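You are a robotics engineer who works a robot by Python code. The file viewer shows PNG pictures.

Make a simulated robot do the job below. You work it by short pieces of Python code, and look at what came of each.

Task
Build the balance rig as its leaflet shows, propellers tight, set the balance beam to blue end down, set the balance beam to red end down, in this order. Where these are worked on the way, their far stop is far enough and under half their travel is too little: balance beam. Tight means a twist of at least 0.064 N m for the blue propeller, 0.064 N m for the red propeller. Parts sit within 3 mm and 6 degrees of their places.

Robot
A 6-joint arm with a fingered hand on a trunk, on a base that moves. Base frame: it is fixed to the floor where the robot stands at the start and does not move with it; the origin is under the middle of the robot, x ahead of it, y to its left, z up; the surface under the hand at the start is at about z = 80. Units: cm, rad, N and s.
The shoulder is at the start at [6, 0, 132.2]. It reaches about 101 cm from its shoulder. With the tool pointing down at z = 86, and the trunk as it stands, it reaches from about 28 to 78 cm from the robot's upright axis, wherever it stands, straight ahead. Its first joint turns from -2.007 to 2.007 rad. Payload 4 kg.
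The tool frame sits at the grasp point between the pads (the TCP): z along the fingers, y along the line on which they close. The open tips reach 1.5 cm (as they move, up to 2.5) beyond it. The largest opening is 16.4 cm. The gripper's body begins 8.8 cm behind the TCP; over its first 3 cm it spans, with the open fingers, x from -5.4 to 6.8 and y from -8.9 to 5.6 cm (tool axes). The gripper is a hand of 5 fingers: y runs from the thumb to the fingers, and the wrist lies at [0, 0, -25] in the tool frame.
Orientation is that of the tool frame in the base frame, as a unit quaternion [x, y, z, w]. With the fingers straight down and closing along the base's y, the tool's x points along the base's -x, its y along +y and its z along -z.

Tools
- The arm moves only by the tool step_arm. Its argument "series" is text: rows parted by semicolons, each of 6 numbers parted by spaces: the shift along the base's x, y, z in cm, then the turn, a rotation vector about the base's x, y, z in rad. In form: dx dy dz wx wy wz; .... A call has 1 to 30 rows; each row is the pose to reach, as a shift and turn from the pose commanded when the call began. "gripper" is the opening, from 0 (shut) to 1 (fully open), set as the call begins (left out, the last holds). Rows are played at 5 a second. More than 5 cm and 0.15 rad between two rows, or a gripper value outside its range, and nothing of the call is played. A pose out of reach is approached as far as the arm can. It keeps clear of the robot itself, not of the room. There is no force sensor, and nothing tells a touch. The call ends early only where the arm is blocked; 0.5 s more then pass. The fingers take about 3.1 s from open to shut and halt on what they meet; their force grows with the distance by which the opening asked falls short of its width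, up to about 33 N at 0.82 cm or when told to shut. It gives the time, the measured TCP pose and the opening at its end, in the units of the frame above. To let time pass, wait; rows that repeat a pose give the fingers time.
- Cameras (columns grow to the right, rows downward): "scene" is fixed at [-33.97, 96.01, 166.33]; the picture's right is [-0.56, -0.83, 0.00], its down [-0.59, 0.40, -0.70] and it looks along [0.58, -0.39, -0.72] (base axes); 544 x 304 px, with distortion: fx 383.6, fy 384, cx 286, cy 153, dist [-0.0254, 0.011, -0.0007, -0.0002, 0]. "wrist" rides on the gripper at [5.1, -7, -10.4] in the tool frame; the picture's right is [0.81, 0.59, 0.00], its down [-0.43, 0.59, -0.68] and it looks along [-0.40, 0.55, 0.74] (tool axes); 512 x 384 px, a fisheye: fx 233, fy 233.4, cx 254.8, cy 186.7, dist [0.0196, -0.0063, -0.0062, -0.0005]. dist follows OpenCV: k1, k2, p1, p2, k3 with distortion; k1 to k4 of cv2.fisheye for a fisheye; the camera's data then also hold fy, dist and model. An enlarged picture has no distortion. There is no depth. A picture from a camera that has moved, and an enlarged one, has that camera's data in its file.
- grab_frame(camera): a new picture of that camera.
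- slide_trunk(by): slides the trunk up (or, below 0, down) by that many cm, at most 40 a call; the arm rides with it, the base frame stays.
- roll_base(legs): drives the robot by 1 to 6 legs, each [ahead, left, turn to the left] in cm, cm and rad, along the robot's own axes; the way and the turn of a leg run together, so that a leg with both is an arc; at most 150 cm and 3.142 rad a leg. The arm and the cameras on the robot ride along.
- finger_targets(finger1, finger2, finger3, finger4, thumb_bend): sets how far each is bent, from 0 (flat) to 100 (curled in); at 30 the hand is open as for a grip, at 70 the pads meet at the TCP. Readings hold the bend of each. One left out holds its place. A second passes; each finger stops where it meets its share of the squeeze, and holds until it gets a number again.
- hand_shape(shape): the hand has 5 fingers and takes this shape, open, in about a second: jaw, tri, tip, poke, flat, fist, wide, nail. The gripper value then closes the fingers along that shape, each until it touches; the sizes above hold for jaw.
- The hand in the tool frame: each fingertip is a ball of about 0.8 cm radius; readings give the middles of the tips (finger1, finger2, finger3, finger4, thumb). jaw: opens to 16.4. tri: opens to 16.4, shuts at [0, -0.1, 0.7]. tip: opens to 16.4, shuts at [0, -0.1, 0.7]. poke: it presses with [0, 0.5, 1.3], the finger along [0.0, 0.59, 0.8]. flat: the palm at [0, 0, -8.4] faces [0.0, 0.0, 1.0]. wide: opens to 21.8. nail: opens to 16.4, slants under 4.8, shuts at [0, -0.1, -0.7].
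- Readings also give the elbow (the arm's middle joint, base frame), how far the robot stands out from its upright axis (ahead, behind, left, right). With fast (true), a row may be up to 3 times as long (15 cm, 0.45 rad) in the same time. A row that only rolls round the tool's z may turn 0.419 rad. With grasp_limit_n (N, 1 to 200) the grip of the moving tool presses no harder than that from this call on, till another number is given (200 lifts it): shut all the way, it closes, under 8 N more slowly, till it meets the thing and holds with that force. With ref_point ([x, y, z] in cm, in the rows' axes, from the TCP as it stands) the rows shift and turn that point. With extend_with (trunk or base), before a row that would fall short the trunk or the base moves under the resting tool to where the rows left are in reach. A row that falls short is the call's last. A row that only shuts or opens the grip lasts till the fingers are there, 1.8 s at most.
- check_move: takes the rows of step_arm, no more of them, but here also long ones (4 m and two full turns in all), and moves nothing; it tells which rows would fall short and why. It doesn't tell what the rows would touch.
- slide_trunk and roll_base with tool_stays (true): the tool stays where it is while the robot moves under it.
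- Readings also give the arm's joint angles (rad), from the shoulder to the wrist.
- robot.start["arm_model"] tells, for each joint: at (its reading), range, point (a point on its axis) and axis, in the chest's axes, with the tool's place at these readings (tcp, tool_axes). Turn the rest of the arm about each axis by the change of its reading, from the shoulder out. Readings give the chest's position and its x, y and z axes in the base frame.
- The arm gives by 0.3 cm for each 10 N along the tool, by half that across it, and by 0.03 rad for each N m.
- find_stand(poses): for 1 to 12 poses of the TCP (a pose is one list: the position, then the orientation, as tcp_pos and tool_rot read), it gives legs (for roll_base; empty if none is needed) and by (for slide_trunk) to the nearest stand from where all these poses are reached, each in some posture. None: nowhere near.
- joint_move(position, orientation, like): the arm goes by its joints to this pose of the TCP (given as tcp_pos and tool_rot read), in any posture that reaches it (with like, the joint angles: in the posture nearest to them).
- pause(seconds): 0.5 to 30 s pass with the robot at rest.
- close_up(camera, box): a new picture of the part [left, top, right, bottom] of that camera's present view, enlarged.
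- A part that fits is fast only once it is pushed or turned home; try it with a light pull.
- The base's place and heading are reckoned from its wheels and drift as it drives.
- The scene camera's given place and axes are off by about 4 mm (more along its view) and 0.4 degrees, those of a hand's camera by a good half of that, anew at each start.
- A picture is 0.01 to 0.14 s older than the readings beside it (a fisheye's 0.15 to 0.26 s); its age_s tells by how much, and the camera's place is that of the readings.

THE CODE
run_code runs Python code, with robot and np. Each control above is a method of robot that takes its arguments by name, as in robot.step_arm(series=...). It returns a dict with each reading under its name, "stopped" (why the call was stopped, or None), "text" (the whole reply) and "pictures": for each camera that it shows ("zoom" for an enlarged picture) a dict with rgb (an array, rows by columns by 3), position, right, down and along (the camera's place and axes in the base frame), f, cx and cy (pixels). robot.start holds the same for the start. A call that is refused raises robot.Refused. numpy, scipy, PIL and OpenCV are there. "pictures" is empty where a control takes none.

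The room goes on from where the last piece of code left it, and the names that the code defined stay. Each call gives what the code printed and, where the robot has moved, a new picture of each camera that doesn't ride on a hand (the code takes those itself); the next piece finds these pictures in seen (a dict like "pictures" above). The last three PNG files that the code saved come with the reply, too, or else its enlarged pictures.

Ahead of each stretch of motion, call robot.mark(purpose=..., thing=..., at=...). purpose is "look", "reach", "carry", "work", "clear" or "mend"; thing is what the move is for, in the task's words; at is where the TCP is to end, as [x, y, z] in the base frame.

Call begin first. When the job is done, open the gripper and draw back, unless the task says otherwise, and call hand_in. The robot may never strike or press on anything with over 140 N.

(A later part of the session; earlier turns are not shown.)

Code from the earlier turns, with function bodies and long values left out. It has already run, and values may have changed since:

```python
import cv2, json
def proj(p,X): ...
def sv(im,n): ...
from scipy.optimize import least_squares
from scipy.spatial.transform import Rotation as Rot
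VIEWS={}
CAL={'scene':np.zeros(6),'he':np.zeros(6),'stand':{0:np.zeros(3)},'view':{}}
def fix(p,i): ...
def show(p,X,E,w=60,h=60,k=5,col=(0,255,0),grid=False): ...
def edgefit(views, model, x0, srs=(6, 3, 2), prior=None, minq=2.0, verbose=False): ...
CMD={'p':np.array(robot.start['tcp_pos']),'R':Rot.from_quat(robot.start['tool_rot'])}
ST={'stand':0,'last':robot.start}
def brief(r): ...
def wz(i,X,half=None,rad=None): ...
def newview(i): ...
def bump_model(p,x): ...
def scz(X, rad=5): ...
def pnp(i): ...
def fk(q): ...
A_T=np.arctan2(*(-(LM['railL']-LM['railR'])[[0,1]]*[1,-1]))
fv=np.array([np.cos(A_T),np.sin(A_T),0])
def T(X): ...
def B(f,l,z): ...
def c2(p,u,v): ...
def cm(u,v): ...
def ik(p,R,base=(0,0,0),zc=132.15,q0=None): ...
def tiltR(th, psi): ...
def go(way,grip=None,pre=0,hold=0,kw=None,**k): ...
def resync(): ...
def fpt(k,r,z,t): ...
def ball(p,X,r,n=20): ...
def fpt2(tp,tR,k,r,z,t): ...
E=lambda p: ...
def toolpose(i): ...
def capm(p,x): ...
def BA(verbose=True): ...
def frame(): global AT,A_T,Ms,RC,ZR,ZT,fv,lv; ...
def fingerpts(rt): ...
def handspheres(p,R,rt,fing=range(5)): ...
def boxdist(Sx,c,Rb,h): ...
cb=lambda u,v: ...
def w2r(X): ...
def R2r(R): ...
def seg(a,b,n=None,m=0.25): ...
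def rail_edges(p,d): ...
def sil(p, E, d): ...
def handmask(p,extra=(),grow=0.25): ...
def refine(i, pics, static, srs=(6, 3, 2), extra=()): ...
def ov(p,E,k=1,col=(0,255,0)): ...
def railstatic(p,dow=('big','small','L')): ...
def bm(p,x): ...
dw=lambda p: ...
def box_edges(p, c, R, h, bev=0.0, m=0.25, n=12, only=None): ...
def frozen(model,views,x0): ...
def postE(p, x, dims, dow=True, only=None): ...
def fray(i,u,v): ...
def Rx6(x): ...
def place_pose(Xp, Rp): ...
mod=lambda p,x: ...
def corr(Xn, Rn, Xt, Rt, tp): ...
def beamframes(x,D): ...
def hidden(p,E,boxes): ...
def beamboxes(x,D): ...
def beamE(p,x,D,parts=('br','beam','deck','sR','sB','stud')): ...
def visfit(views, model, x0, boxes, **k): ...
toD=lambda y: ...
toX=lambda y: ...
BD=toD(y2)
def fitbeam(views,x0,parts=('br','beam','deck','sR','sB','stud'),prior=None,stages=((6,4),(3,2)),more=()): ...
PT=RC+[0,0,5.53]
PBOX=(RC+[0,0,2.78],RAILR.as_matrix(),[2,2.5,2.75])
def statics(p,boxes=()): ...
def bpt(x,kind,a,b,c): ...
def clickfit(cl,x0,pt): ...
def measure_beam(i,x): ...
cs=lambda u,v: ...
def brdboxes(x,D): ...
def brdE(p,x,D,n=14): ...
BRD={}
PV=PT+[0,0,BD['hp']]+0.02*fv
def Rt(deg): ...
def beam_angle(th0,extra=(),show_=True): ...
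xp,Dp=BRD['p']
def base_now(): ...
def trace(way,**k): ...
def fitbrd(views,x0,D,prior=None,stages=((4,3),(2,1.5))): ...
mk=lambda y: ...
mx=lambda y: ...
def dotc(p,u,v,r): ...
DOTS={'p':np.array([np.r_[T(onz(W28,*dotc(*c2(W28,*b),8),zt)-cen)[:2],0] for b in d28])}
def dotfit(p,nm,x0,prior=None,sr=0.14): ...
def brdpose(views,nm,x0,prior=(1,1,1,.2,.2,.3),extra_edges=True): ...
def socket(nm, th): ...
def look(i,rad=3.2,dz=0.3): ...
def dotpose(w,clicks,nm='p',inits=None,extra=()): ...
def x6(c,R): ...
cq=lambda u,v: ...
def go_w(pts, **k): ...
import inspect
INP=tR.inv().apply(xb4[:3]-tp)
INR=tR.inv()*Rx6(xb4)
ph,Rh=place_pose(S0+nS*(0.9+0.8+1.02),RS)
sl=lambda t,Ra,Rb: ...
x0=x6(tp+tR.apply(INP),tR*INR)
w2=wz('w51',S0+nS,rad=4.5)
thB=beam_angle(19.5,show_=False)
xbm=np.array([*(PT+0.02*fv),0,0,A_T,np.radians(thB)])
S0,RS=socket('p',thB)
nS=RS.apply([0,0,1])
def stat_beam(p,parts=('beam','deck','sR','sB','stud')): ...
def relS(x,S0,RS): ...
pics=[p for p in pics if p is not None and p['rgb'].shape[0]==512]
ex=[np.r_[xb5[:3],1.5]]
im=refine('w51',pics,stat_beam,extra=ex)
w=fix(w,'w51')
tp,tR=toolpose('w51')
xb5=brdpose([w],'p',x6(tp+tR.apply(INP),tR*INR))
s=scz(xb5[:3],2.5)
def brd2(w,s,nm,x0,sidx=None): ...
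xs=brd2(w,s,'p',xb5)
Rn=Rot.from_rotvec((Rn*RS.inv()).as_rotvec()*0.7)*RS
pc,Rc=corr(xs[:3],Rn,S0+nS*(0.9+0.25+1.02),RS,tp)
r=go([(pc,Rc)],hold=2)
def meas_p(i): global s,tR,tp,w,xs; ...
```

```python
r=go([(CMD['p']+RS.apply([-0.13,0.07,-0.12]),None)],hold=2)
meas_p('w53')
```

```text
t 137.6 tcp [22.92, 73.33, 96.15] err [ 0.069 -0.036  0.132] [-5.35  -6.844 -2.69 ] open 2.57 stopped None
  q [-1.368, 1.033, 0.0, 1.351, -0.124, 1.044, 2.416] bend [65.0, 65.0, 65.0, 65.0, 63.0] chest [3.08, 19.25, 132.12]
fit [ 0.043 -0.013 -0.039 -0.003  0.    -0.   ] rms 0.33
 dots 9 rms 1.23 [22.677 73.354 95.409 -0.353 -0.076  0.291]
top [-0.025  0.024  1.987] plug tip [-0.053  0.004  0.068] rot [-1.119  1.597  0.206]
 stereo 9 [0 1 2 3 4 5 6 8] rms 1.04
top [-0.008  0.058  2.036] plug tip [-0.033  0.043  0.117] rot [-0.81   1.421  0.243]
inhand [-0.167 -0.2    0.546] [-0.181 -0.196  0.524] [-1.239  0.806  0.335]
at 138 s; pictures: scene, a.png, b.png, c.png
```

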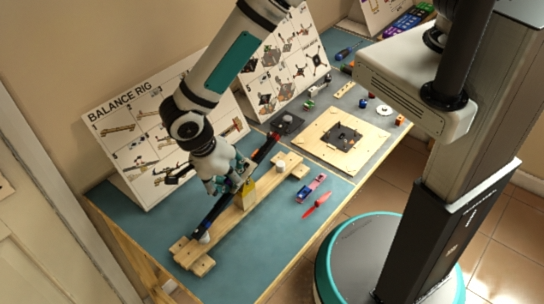

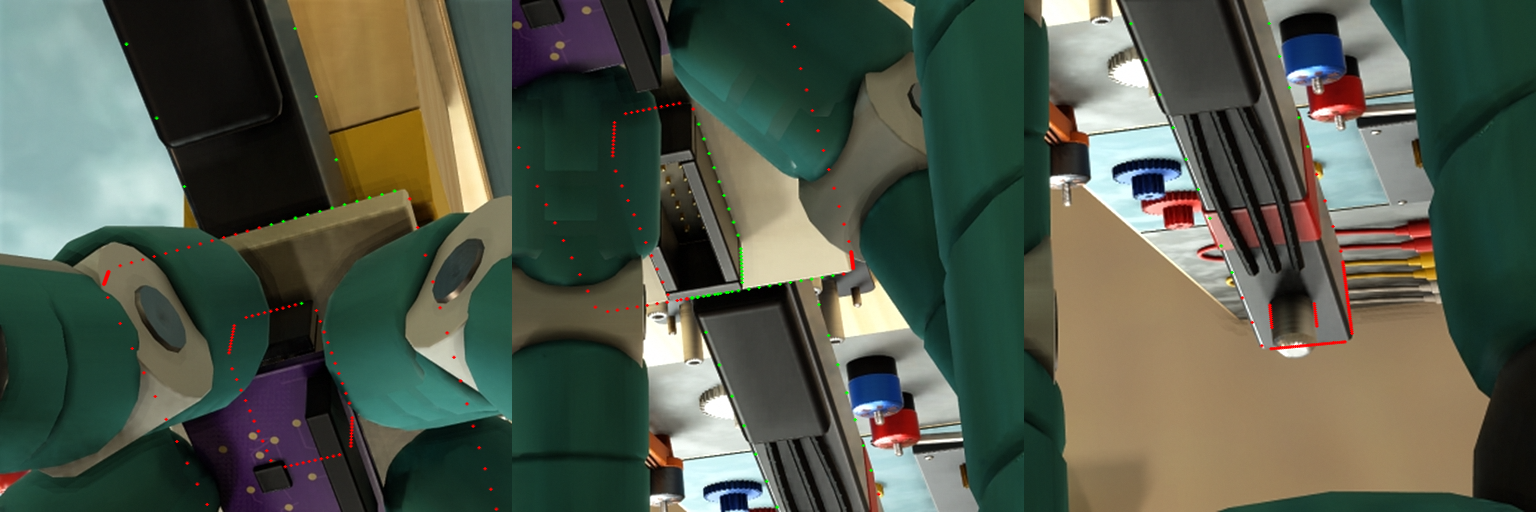

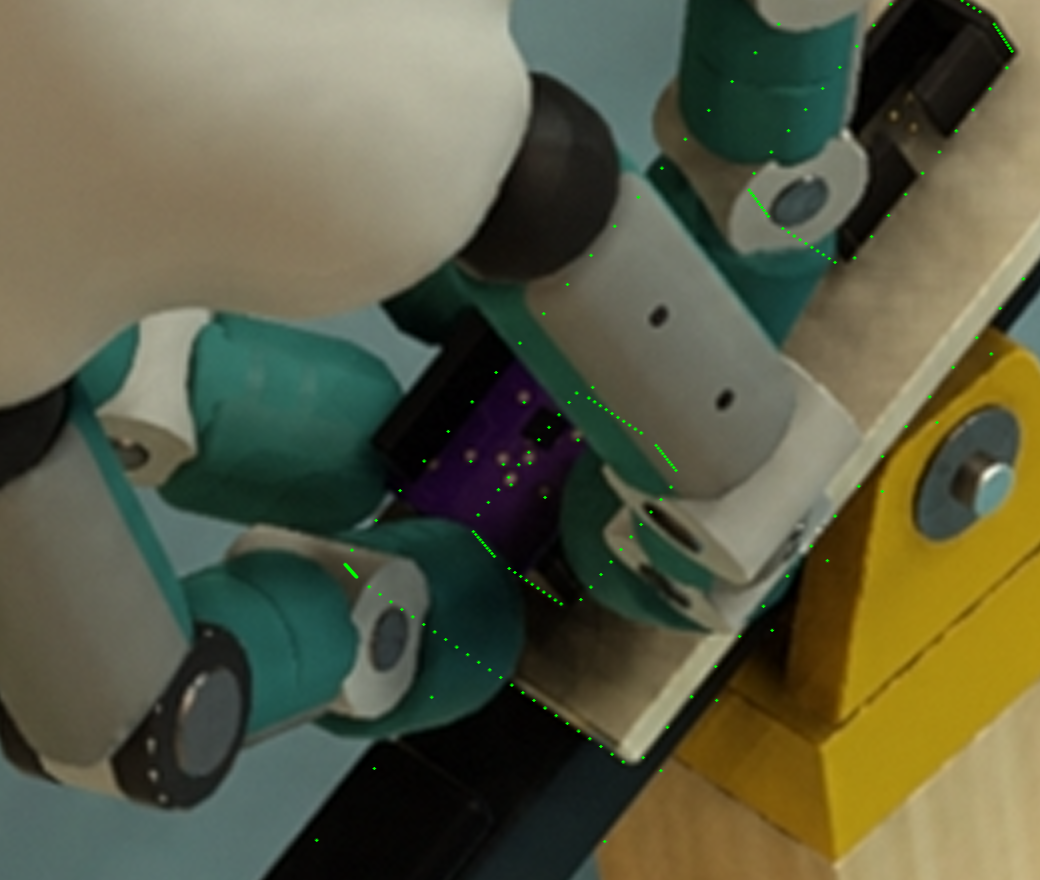

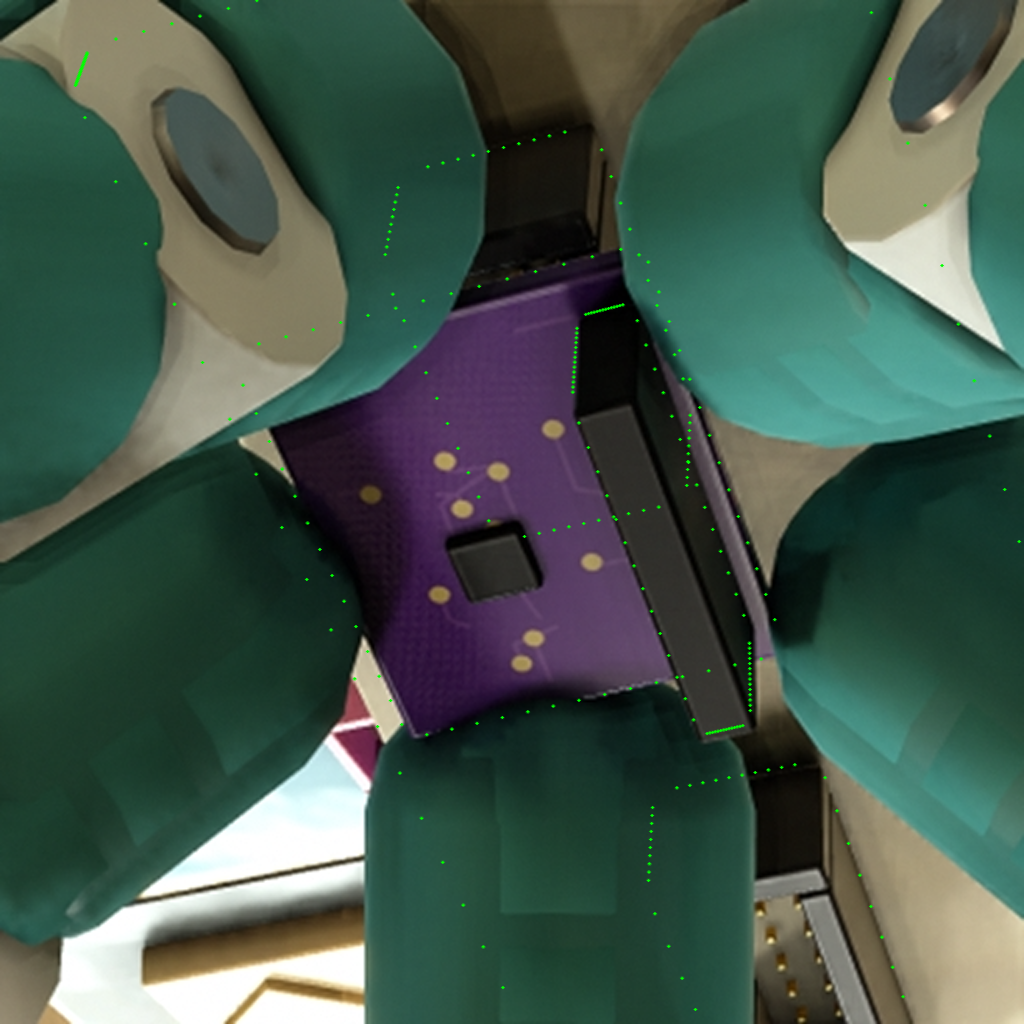

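```python
robot.mark(purpose='carry',thing='purple board',at=[float(a) for a in CMD['p']-nS*0.8])
r=go([(CMD['p']+RS.apply([0.0,-0.02,-0.4]),None)],hold=2);print(r['fingertips'])
meas_p('w54')
```

```text
t 138.7 tcp [22.83, 73.27, 95.73] err [-0.065  0.05   0.083] [-5.35  -6.844 -2.69 ] open 2.64 stopped None
  q [-1.368, 1.04, 0.0, 1.351, -0.124, 1.038, 2.417] bend [65.0, 65.0, 65.0, 65.0, 63.0] chest [3.09, 19.24, 132.12]
[[1.86, -0.65, 0.65], [0.99, 1.46, 0.61], [-1.14, 1.5, 0.6], [-1.76, -0.58, 0.63], [0.02, -2.04, 0.63]]
fit [-0.096 -0.194 -0.122  0.002  0.002  0.005] rms 0.33
 dots 9 rms 1.3 [22.682 73.121 95.048 -0.357 -0.12   0.277]
top [-0.086 -0.068  1.571] plug tip [-0.074 -0.104 -0.348] rot [-2.032 -0.68  -0.949]
 stereo 9 [3 4 8] rms 0.93
top [-0.116 -0.132  1.481] plug tip [-0.109 -0.178 -0.438] rot [-2.589 -0.387 -0.998]
inhand [-0.169 -0.181  0.453] [-0.181 -0.196  0.524] [-2.214 -1.422 -1.024]
at 139 s; pictures: scene, a.png, b.png, c.png
```

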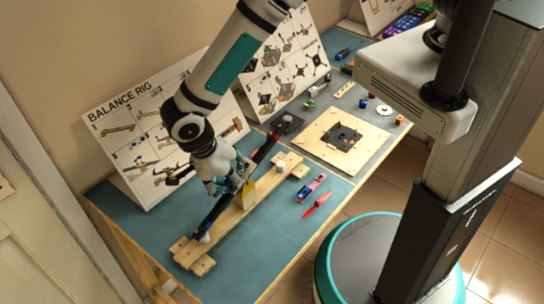

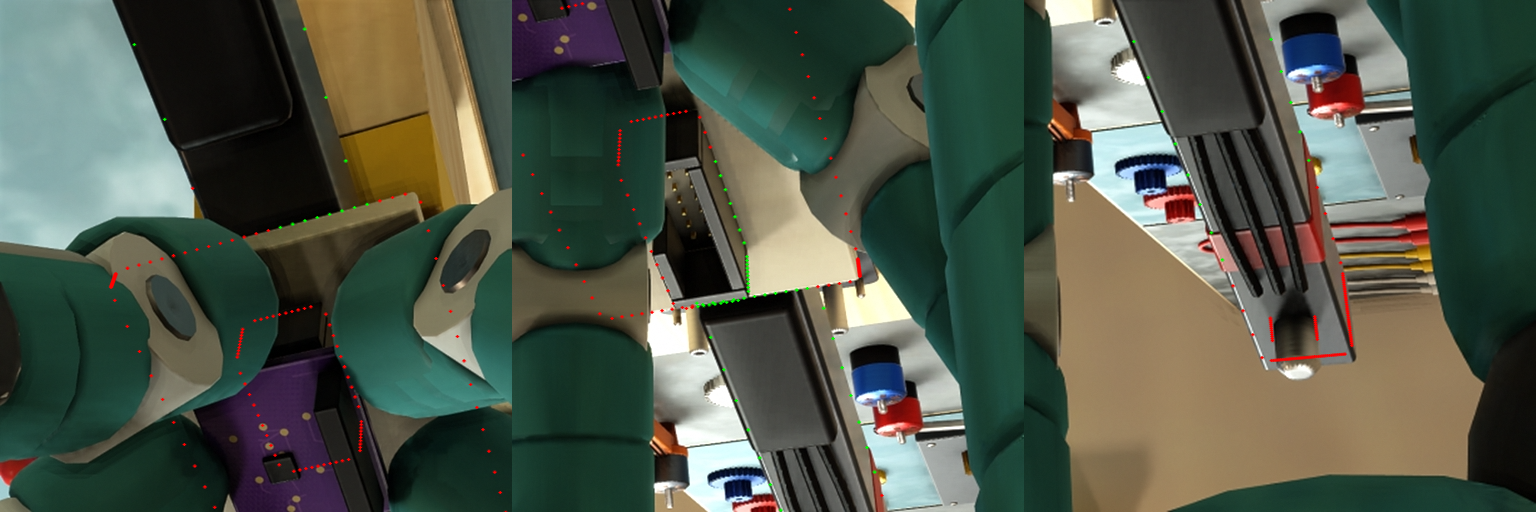

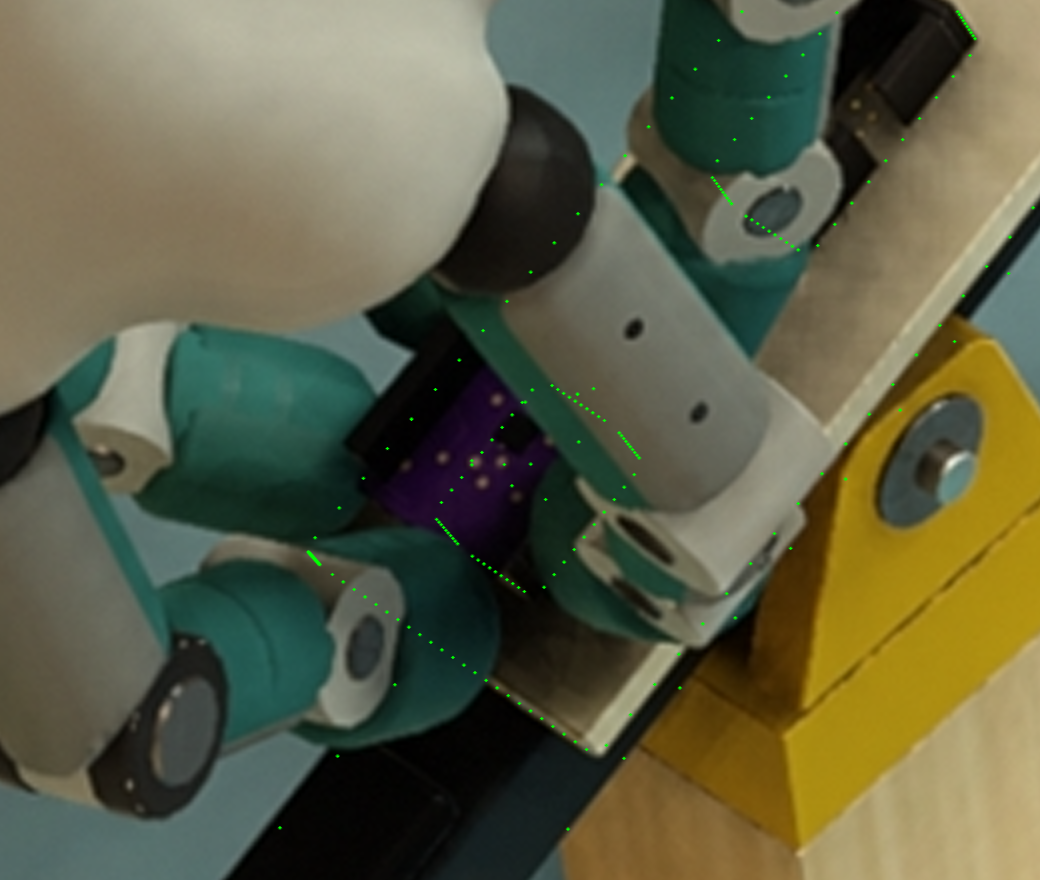

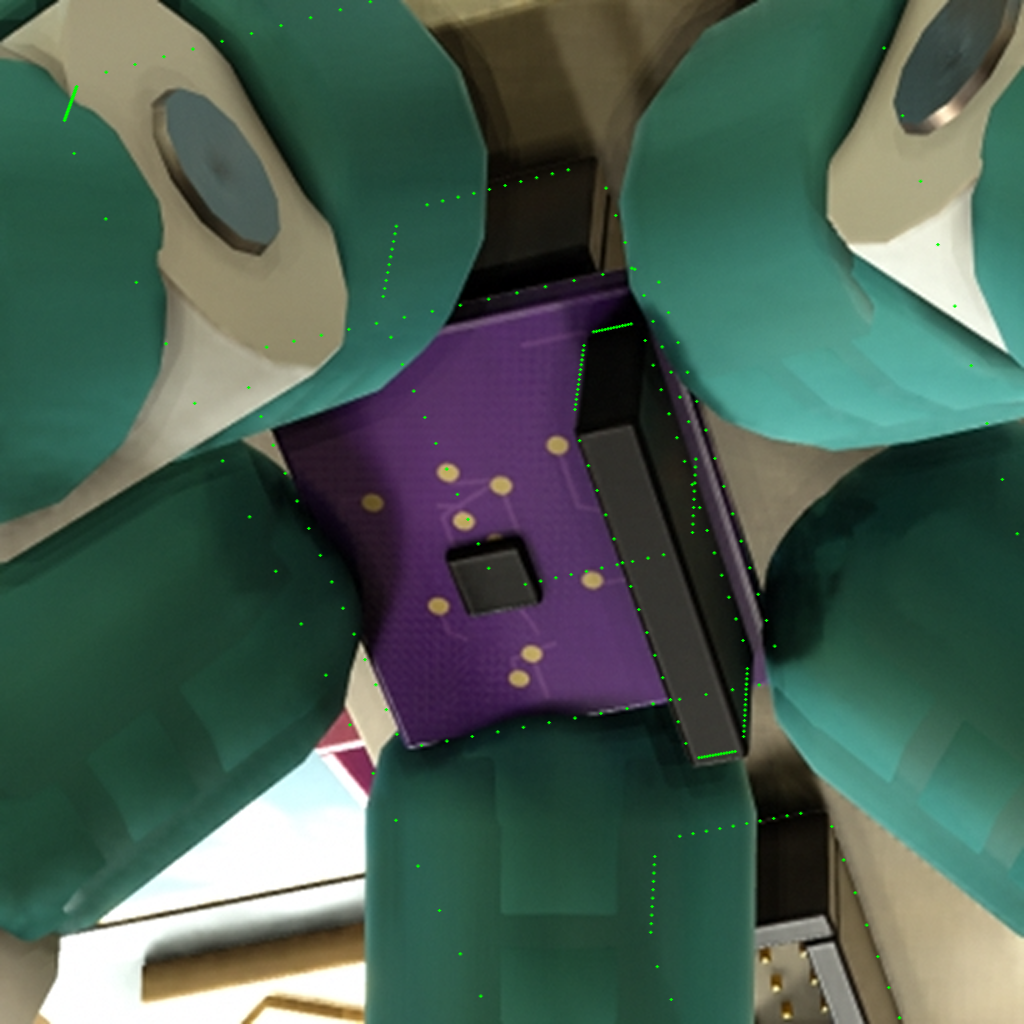

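```python
thB=beam_angle(20.5)
xbm=np.array([*(PT+0.02*fv),0,0,A_T,np.radians(thB)]);S0,RS=socket('p',thB);nS=RS.apply([0,0,1])
def remeas(i,prev):
    global tp,tR,w,s,xs
    CAL['view'][i]=CAL['view'].get(prev,np.zeros(6)).copy()
    pics=[wz(i,S0+RS.apply([0,1.5,0]),rad=3),wz(i,S0+RS.apply([0.8,-6.2,0.4]),rad=3.5),wz(i,PV+RS.apply([0,-14,1]),rad=4),wz(i,PV+RS.apply([0,9,0]),rad=3)]
    pics=[p for p in pics if p is not None and p['rgb'].shape[0]==512];tp,tR=toolpose(i)
    im=refine(i,pics,stat_beam,extra=[np.r_[tp+tR.apply(INP),1.5]]);sv(im[:,:1536],'c.png')
    tp,tR=toolpose(i);x0=x6(tp+tR.apply(INP),tR*INR);w=wz(i,x0[:3],rad=2.4);x=brdpose([w],'p',x0);relS(x,S0,RS)
    s=scz(x[:3],2.5);xs=brd2(w,s,'p',x);relS(xs,S0,RS);print('inhand',tR.inv().apply(x[:3]-tp),INP,np.degrees(((tR*INR).inv()*Rx6(x)).as_rotvec()))
    sv(show(s,xs[:3],[xs[:3]+Rx6(xs).apply(DOTS['p'])]+stat_beam(s),w=130,h=110,k=4),'b.png')
remeas('w54','w53')
```

```text
beam angle 20.677347188373584
fit [-0.07  -0.002 -0.106 -0.002  0.     0.001] rms 0.32
 dots 9 rms 1.3 [22.675 73.28  95.112 -0.362 -0.119  0.274]
top [-0.048 -0.019  1.741] plug tip [-0.037 -0.039 -0.179] rot [-1.15  -0.587 -1.149]
 stereo 9 [0 1 2 3 4 5 8] rms 0.99
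top [-0.03   0.017  1.794] plug tip [-0.015  0.002 -0.126] rot [-0.815 -0.823 -1.088]
inhand [-0.169 -0.18   0.455] [-0.181 -0.196  0.524] [-2.224 -1.412 -1.025]
at 139 s; pictures: a.png, c.png, b.png
```

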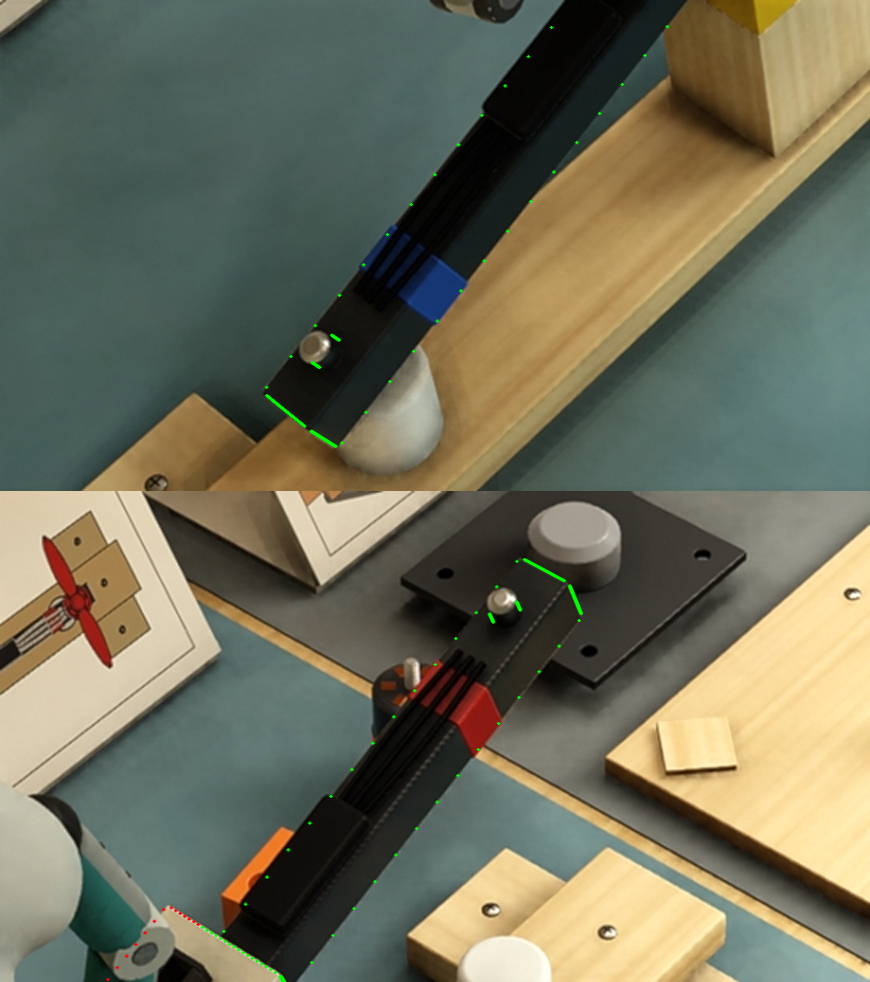

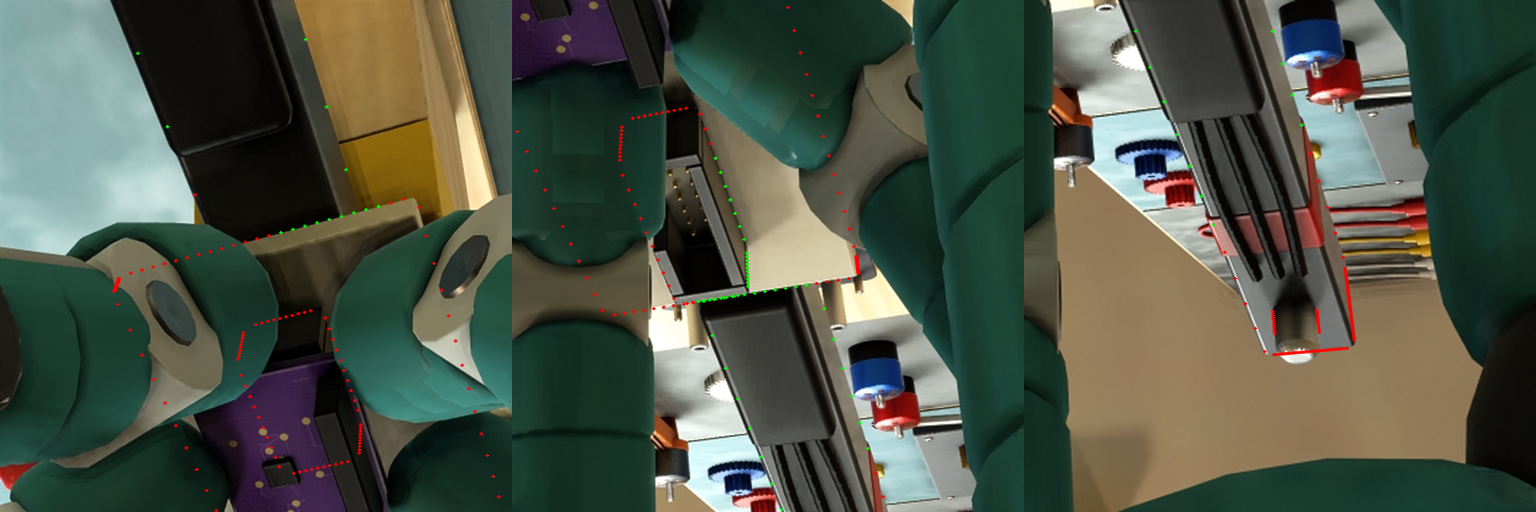

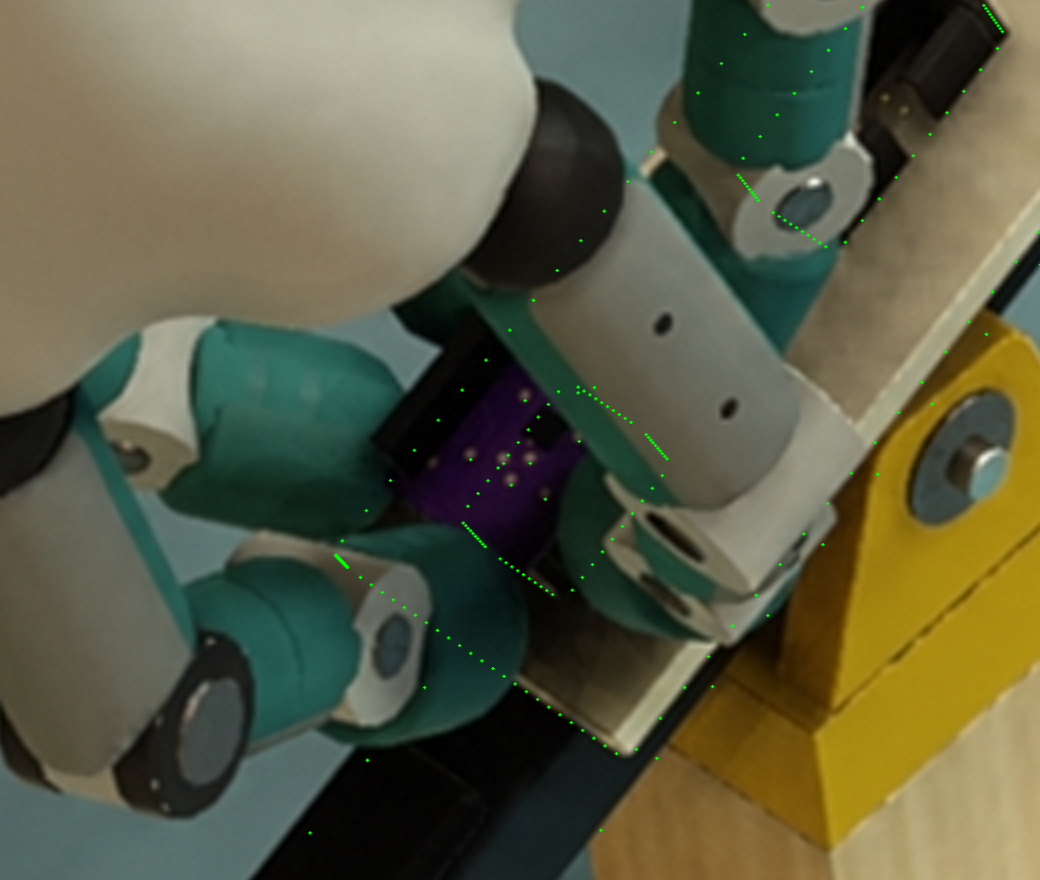

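```python
r=go([(CMD['p']+RS.apply([0.02,0.0,-0.35]),None)],hold=2);print(r['fingertips'])
meas_p('w55')
```

```text
t 139.8 tcp [22.95, 73.24, 95.26] err [ 0.     0.132 -0.06 ] [-4.05  -4.368 -3.03 ] open 2.62 stopped None
  q [-1.367, 1.044, 0.0, 1.354, -0.124, 1.03, 2.417] bend [65.0, 66.0, 66.0, 66.0, 63.0] chest [3.07, 19.28, 132.11]
[[1.86, -0.65, 0.65], [0.95, 1.43, 0.56], [-0.93, 1.37, 0.58], [-1.86, -0.59, 0.47], [0.02, -2.04, 0.63]]
fit [ 0.075 -0.055  0.032 -0.002 -0.001  0.001] rms 0.32
 dots 9 rms 1.39 [22.609 73.394 94.956 -0.516 -0.205  0.344]
top [-0.078  0.156  1.64 ] plug tip [-0.032 -0.039 -0.26 ] rot [-11.088  -2.389   2.461]
 stereo 9 [0 1 2 3 4 5 7 8] rms 0.82
top [-0.062  0.19   1.689] plug tip [-0.013 -0.002 -0.211] rot [-10.889  -2.544   2.399]
inhand [-0.12  -0.282  0.101] [-0.181 -0.196  0.524] [-12.125  -3.188   2.554]
at 140 s; pictures: scene, a.png, b.png, c.png
```

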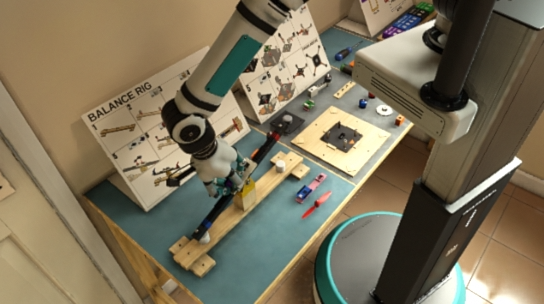

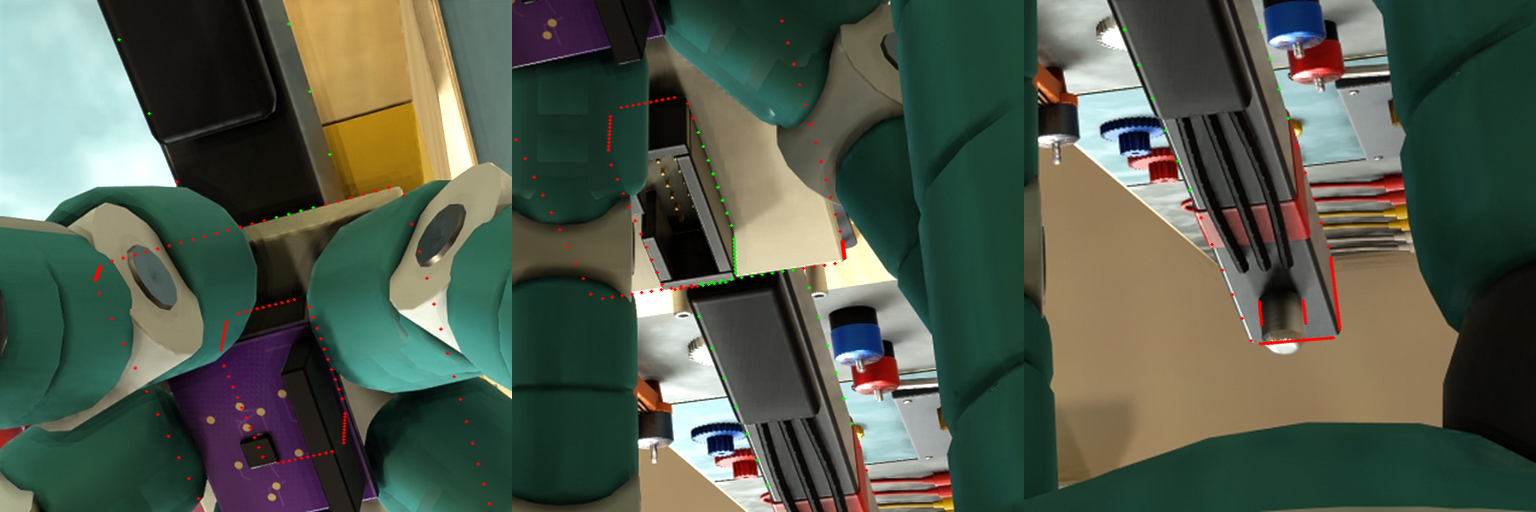

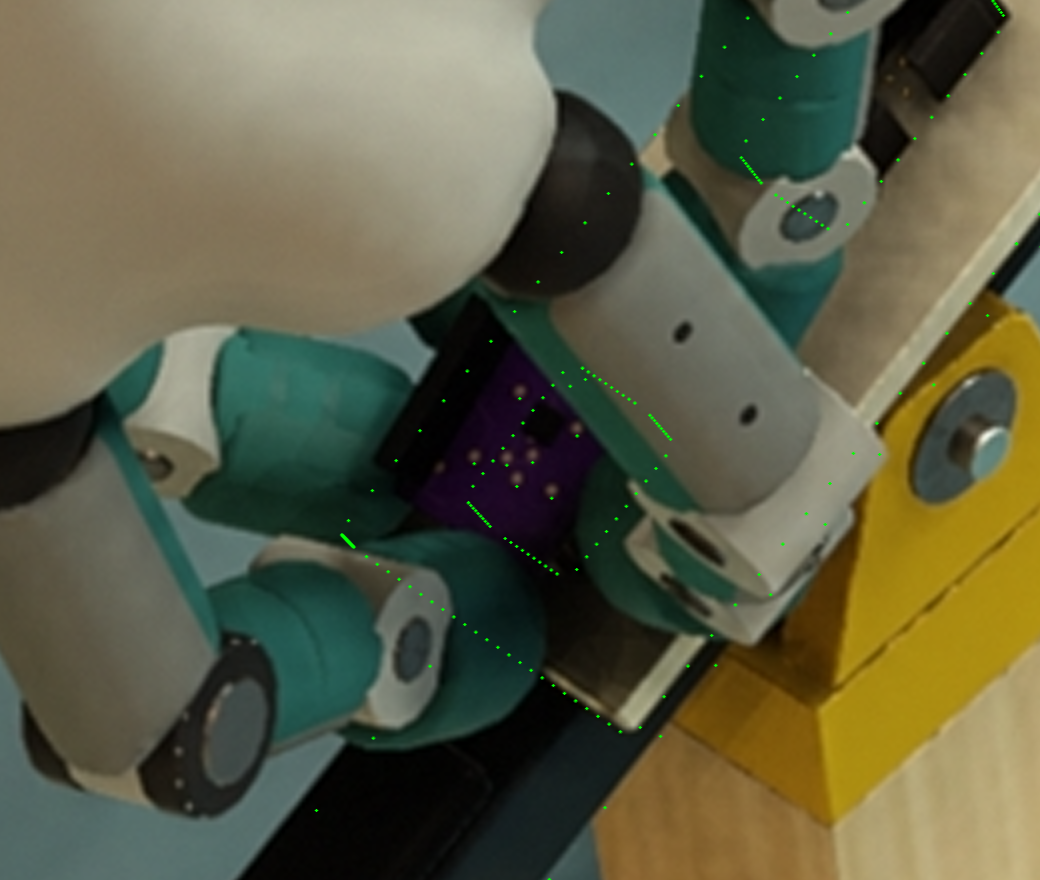

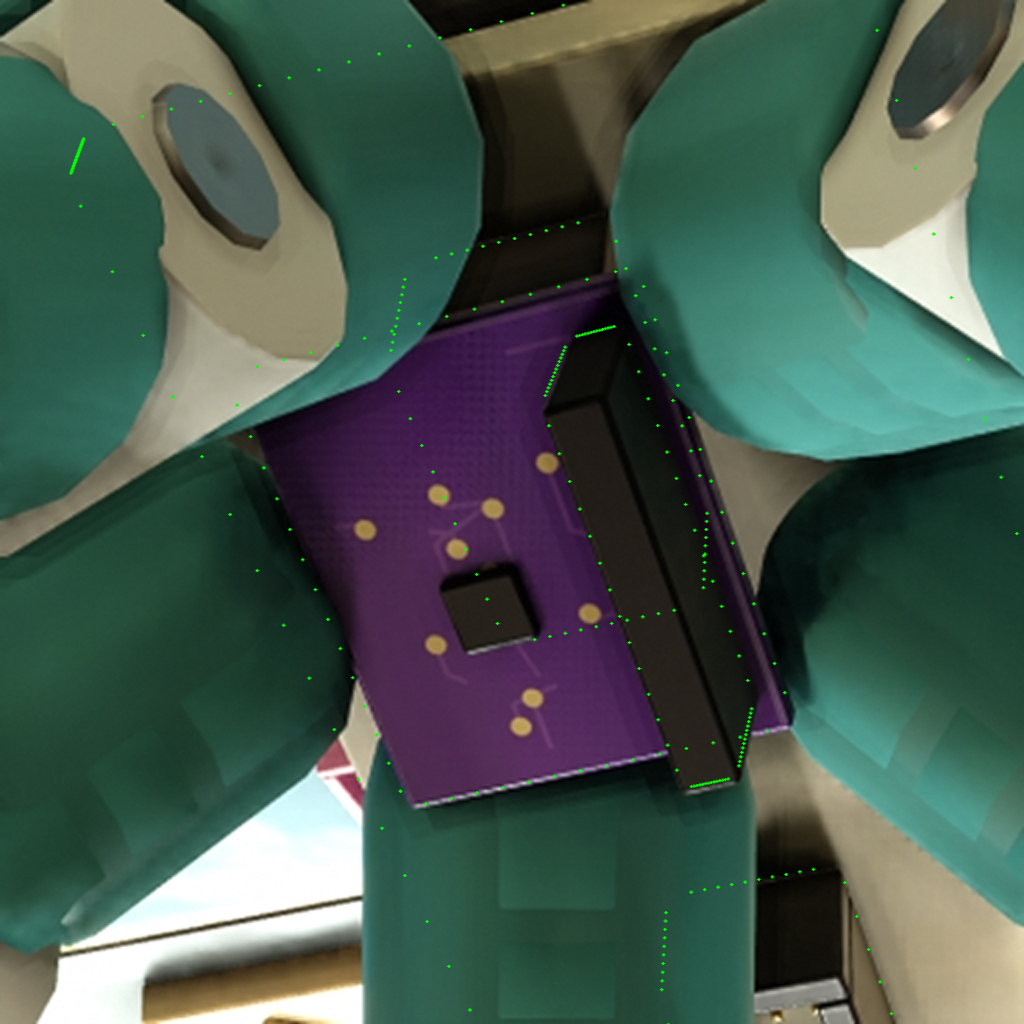

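```python
robot.mark(purpose='clear',thing='purple board',at=[float(a) for a in CMD['p']+nS*1.9])
r=robot.step_arm(series='0 0 0 0 0 0',gripper=0.22);brief(r);print(r['fingertips'])
INP0,INR0=INP.copy(),INR
INP=tR.inv().apply(xs[:3]-tp)
r=robot.pause(seconds=0.5);ST['last']=r
meas_p('w56')
```

```text
t 141.3 tcp [22.96, 73.16, 95.35] err [0.01  0.052 0.03 ] [-5.35  -6.844 -2.69 ] open 3.6 stopped None
  q [-1.367, 1.044, 0.0, 1.356, -0.126, 1.03, 2.417] bend [62.0, 62.0, 62.0, 62.0, 61.0] chest [3.09, 19.25, 132.12]
[[2.39, -0.74, 0.75], [1.45, 1.96, 0.61], [-1.45, 2.04, 0.67], [-2.35, -0.84, 0.56], [-0.07, -2.61, 0.67]]
fit [-0.016  0.017 -0.056 -0.001  0.     0.002] rms 0.37
 dots 9 rms 1.24 [22.602 73.381 94.94  -0.517 -0.211  0.344]
top [-0.089  0.153  1.622] plug tip [-0.037 -0.045 -0.278] rot [-11.241  -2.661   2.463]
 stereo 9 [0 1 2 3 4 5 7 8] rms 0.83
top [-0.066  0.198  1.688] plug tip [-0.013  0.009 -0.213] rot [-10.737  -2.806   2.344]
inhand [-0.133 -0.39   0.074] [-0.096 -0.312  0.053] [-12.143  -3.397   2.536]
at 142 s; pictures: scene, a.png, b.png, c.png
```

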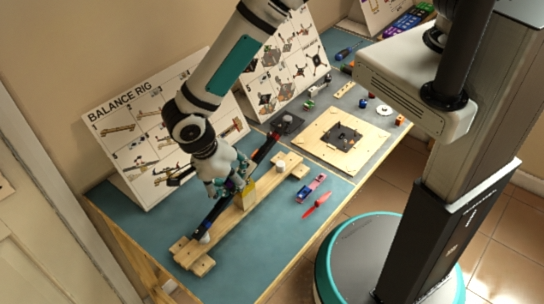

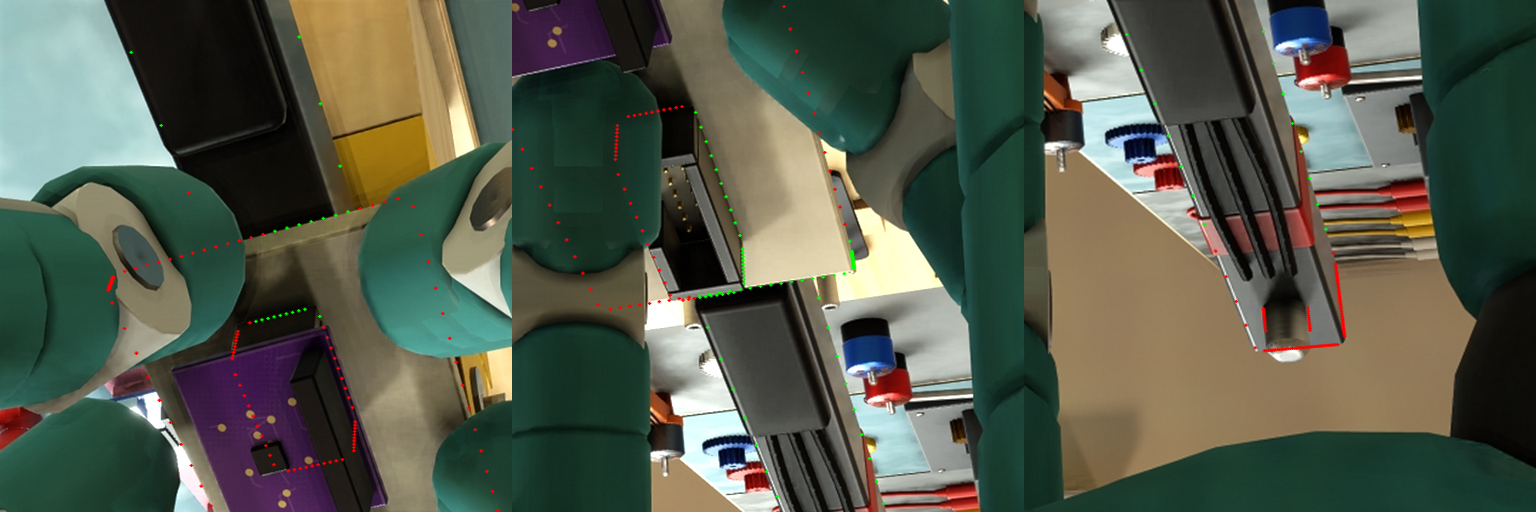

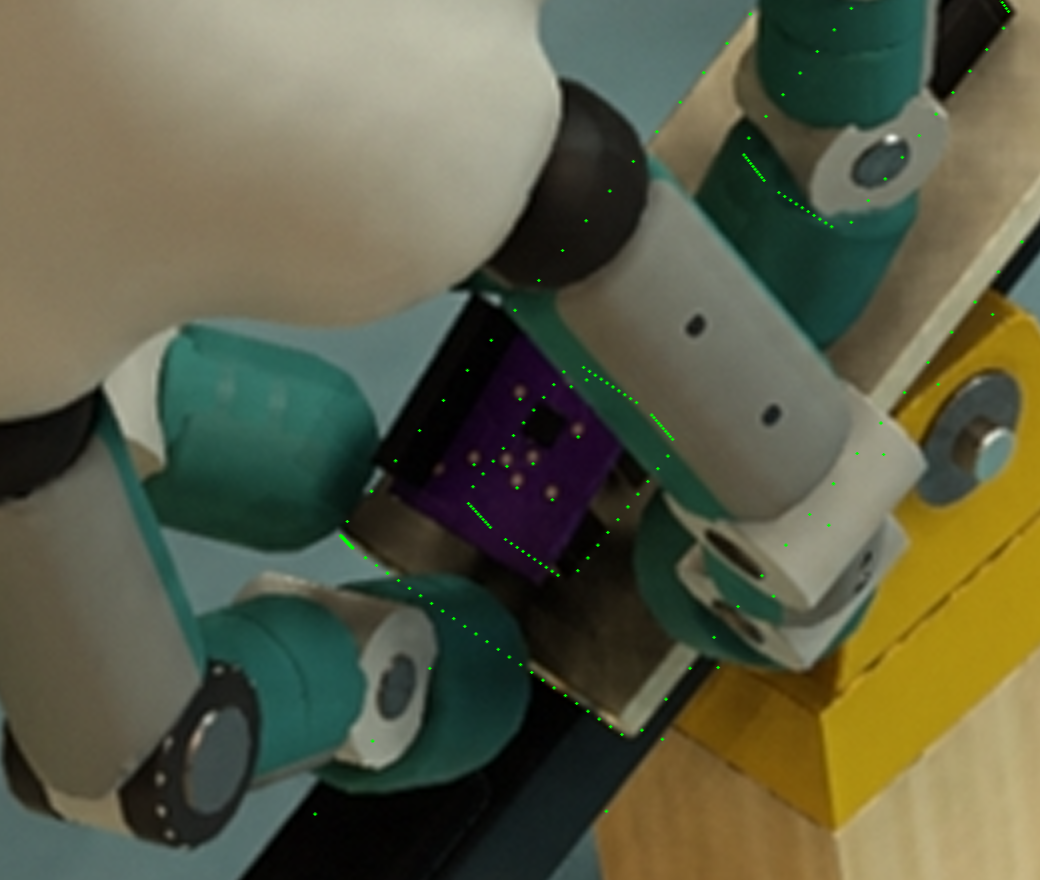

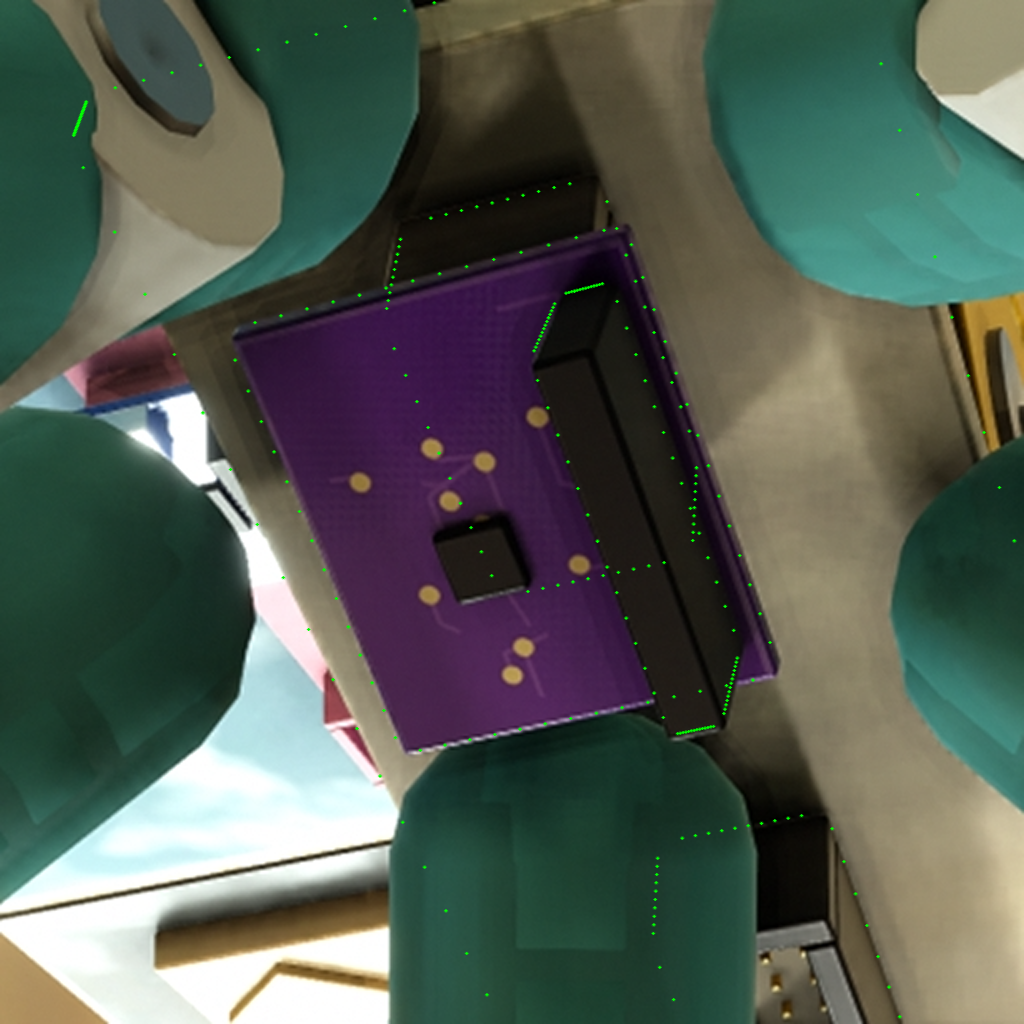

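```python
print('tcp in socket',RS.inv().apply(tp-S0),'tool z',RS.inv().apply(tR.apply([0,0,1])))
zt=tR.apply([0,0,1]);ax=np.cross(zt,-nS);dR=Rot.from_rotvec(ax)
ST['off']=tp-CMD['p']
pg=S0+RS.apply([-0.02,0.1,3.75])
robot.mark(purpose='work',thing='purple board',at=[float(a) for a in S0+nS*2.3])
r=go_w([(pg,dR*CMD['R'])],v=1.0)
r=robot.finger_targets(finger3=70,thumb_bend=70);brief(r);print(r['fingertips'])
INP=None
def meas_q(i,x0,nm='p'):
    global tp,tR,w,s,xs
    ST['wv']=i;prev=[k for k in VIEWS if k.startswith('w')][-1];newview(i);CAL['view'][i]=CAL['view'].get(prev,np.zeros(6)).copy()
    pics=[wz(i,S0+RS.apply([0,1.5,0]),rad=3),wz(i,S0+RS.apply([0.8,-6.2,0.4]),rad=3.5),wz(i,PV+RS.apply([0,-14,1]),rad=4),wz(i,PV+RS.apply([0,9,0]),rad=3)]
    pics=[p for p in pics if p is not None and p['rgb'].shape[0]==512]
    im=refine(i,pics,stat_beam,extra=[np.r_[x0[:3],1.5]]);sv(im[:,:1536],'a.png')
    tp,tR=toolpose(i);w=wz(i,x0[:3],rad=2.6);s=scz(x0[:3],2.5)
    print('tcp in socket',RS.inv().apply(tp-S0),'tips',RS.inv().apply(tp+tR.apply(VIEWS[i]['tips'])-S0).round(2))
    sv(show(s,x0[:3],[x0[:3]+Rx6(x0).apply(DOTS[nm])]+brdE(s,x0,BRD[nm][1])+stat_beam(s),w=130,h=110,k=4),'b.png');sv(ov(w,brdE(w,x0,BRD[nm][1])+stat_beam(w),2),'c.png')
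xp=xs.copy();meas_q('w57',xp)
```

```text
tcp in socket [ 0.162 -0.179  1.671] tool z [-0.045  0.04  -0.998]
t 142.9 tcp [22.59, 74.05, 97.04] err [ 0.101  0.042 -0.127] [-3.25  -6.323  0.609] open 3.61 stopped None
  q [-1.4, 1.038, 0.0, 1.316, -0.178, 1.094, 2.464] bend [62.0, 61.0, 61.0, 62.0, 61.0] chest [3.07, 19.25, 132.12]
t 144.1 tcp [22.59, 74.05, 97.03] err [ 0.101  0.042 -0.137] [-3.25  -6.323  0.609] open 1.33 stopped None
  q [-1.4, 1.038, 0.0, 1.316, -0.178, 1.094, 2.464] bend [62.0, 61.0, 63.0, 62.0, 62.0] chest [3.08, 19.26, 132.12]
[[2.39, -0.74, 0.75], [1.5, 2.09, 0.7], [-1.41, 1.88, 0.57], [-2.35, -0.84, 0.56], [0.03, -2.36, 0.71]]
fit [-0.061  0.061 -0.056  0.001 -0.006  0.003] rms 0.7
tcp in socket [0.009 0.179 3.68 ] tips [[ 2.05  1.64  2.95]
 [ 2.1  -1.33  3.  ]
 [-0.73 -2.05  3.1 ]
 [-2.48  0.23  3.1 ]
 [-0.71  2.43  2.96]]
at 144 s; pictures: scene, a.png, b.png, c.png
```

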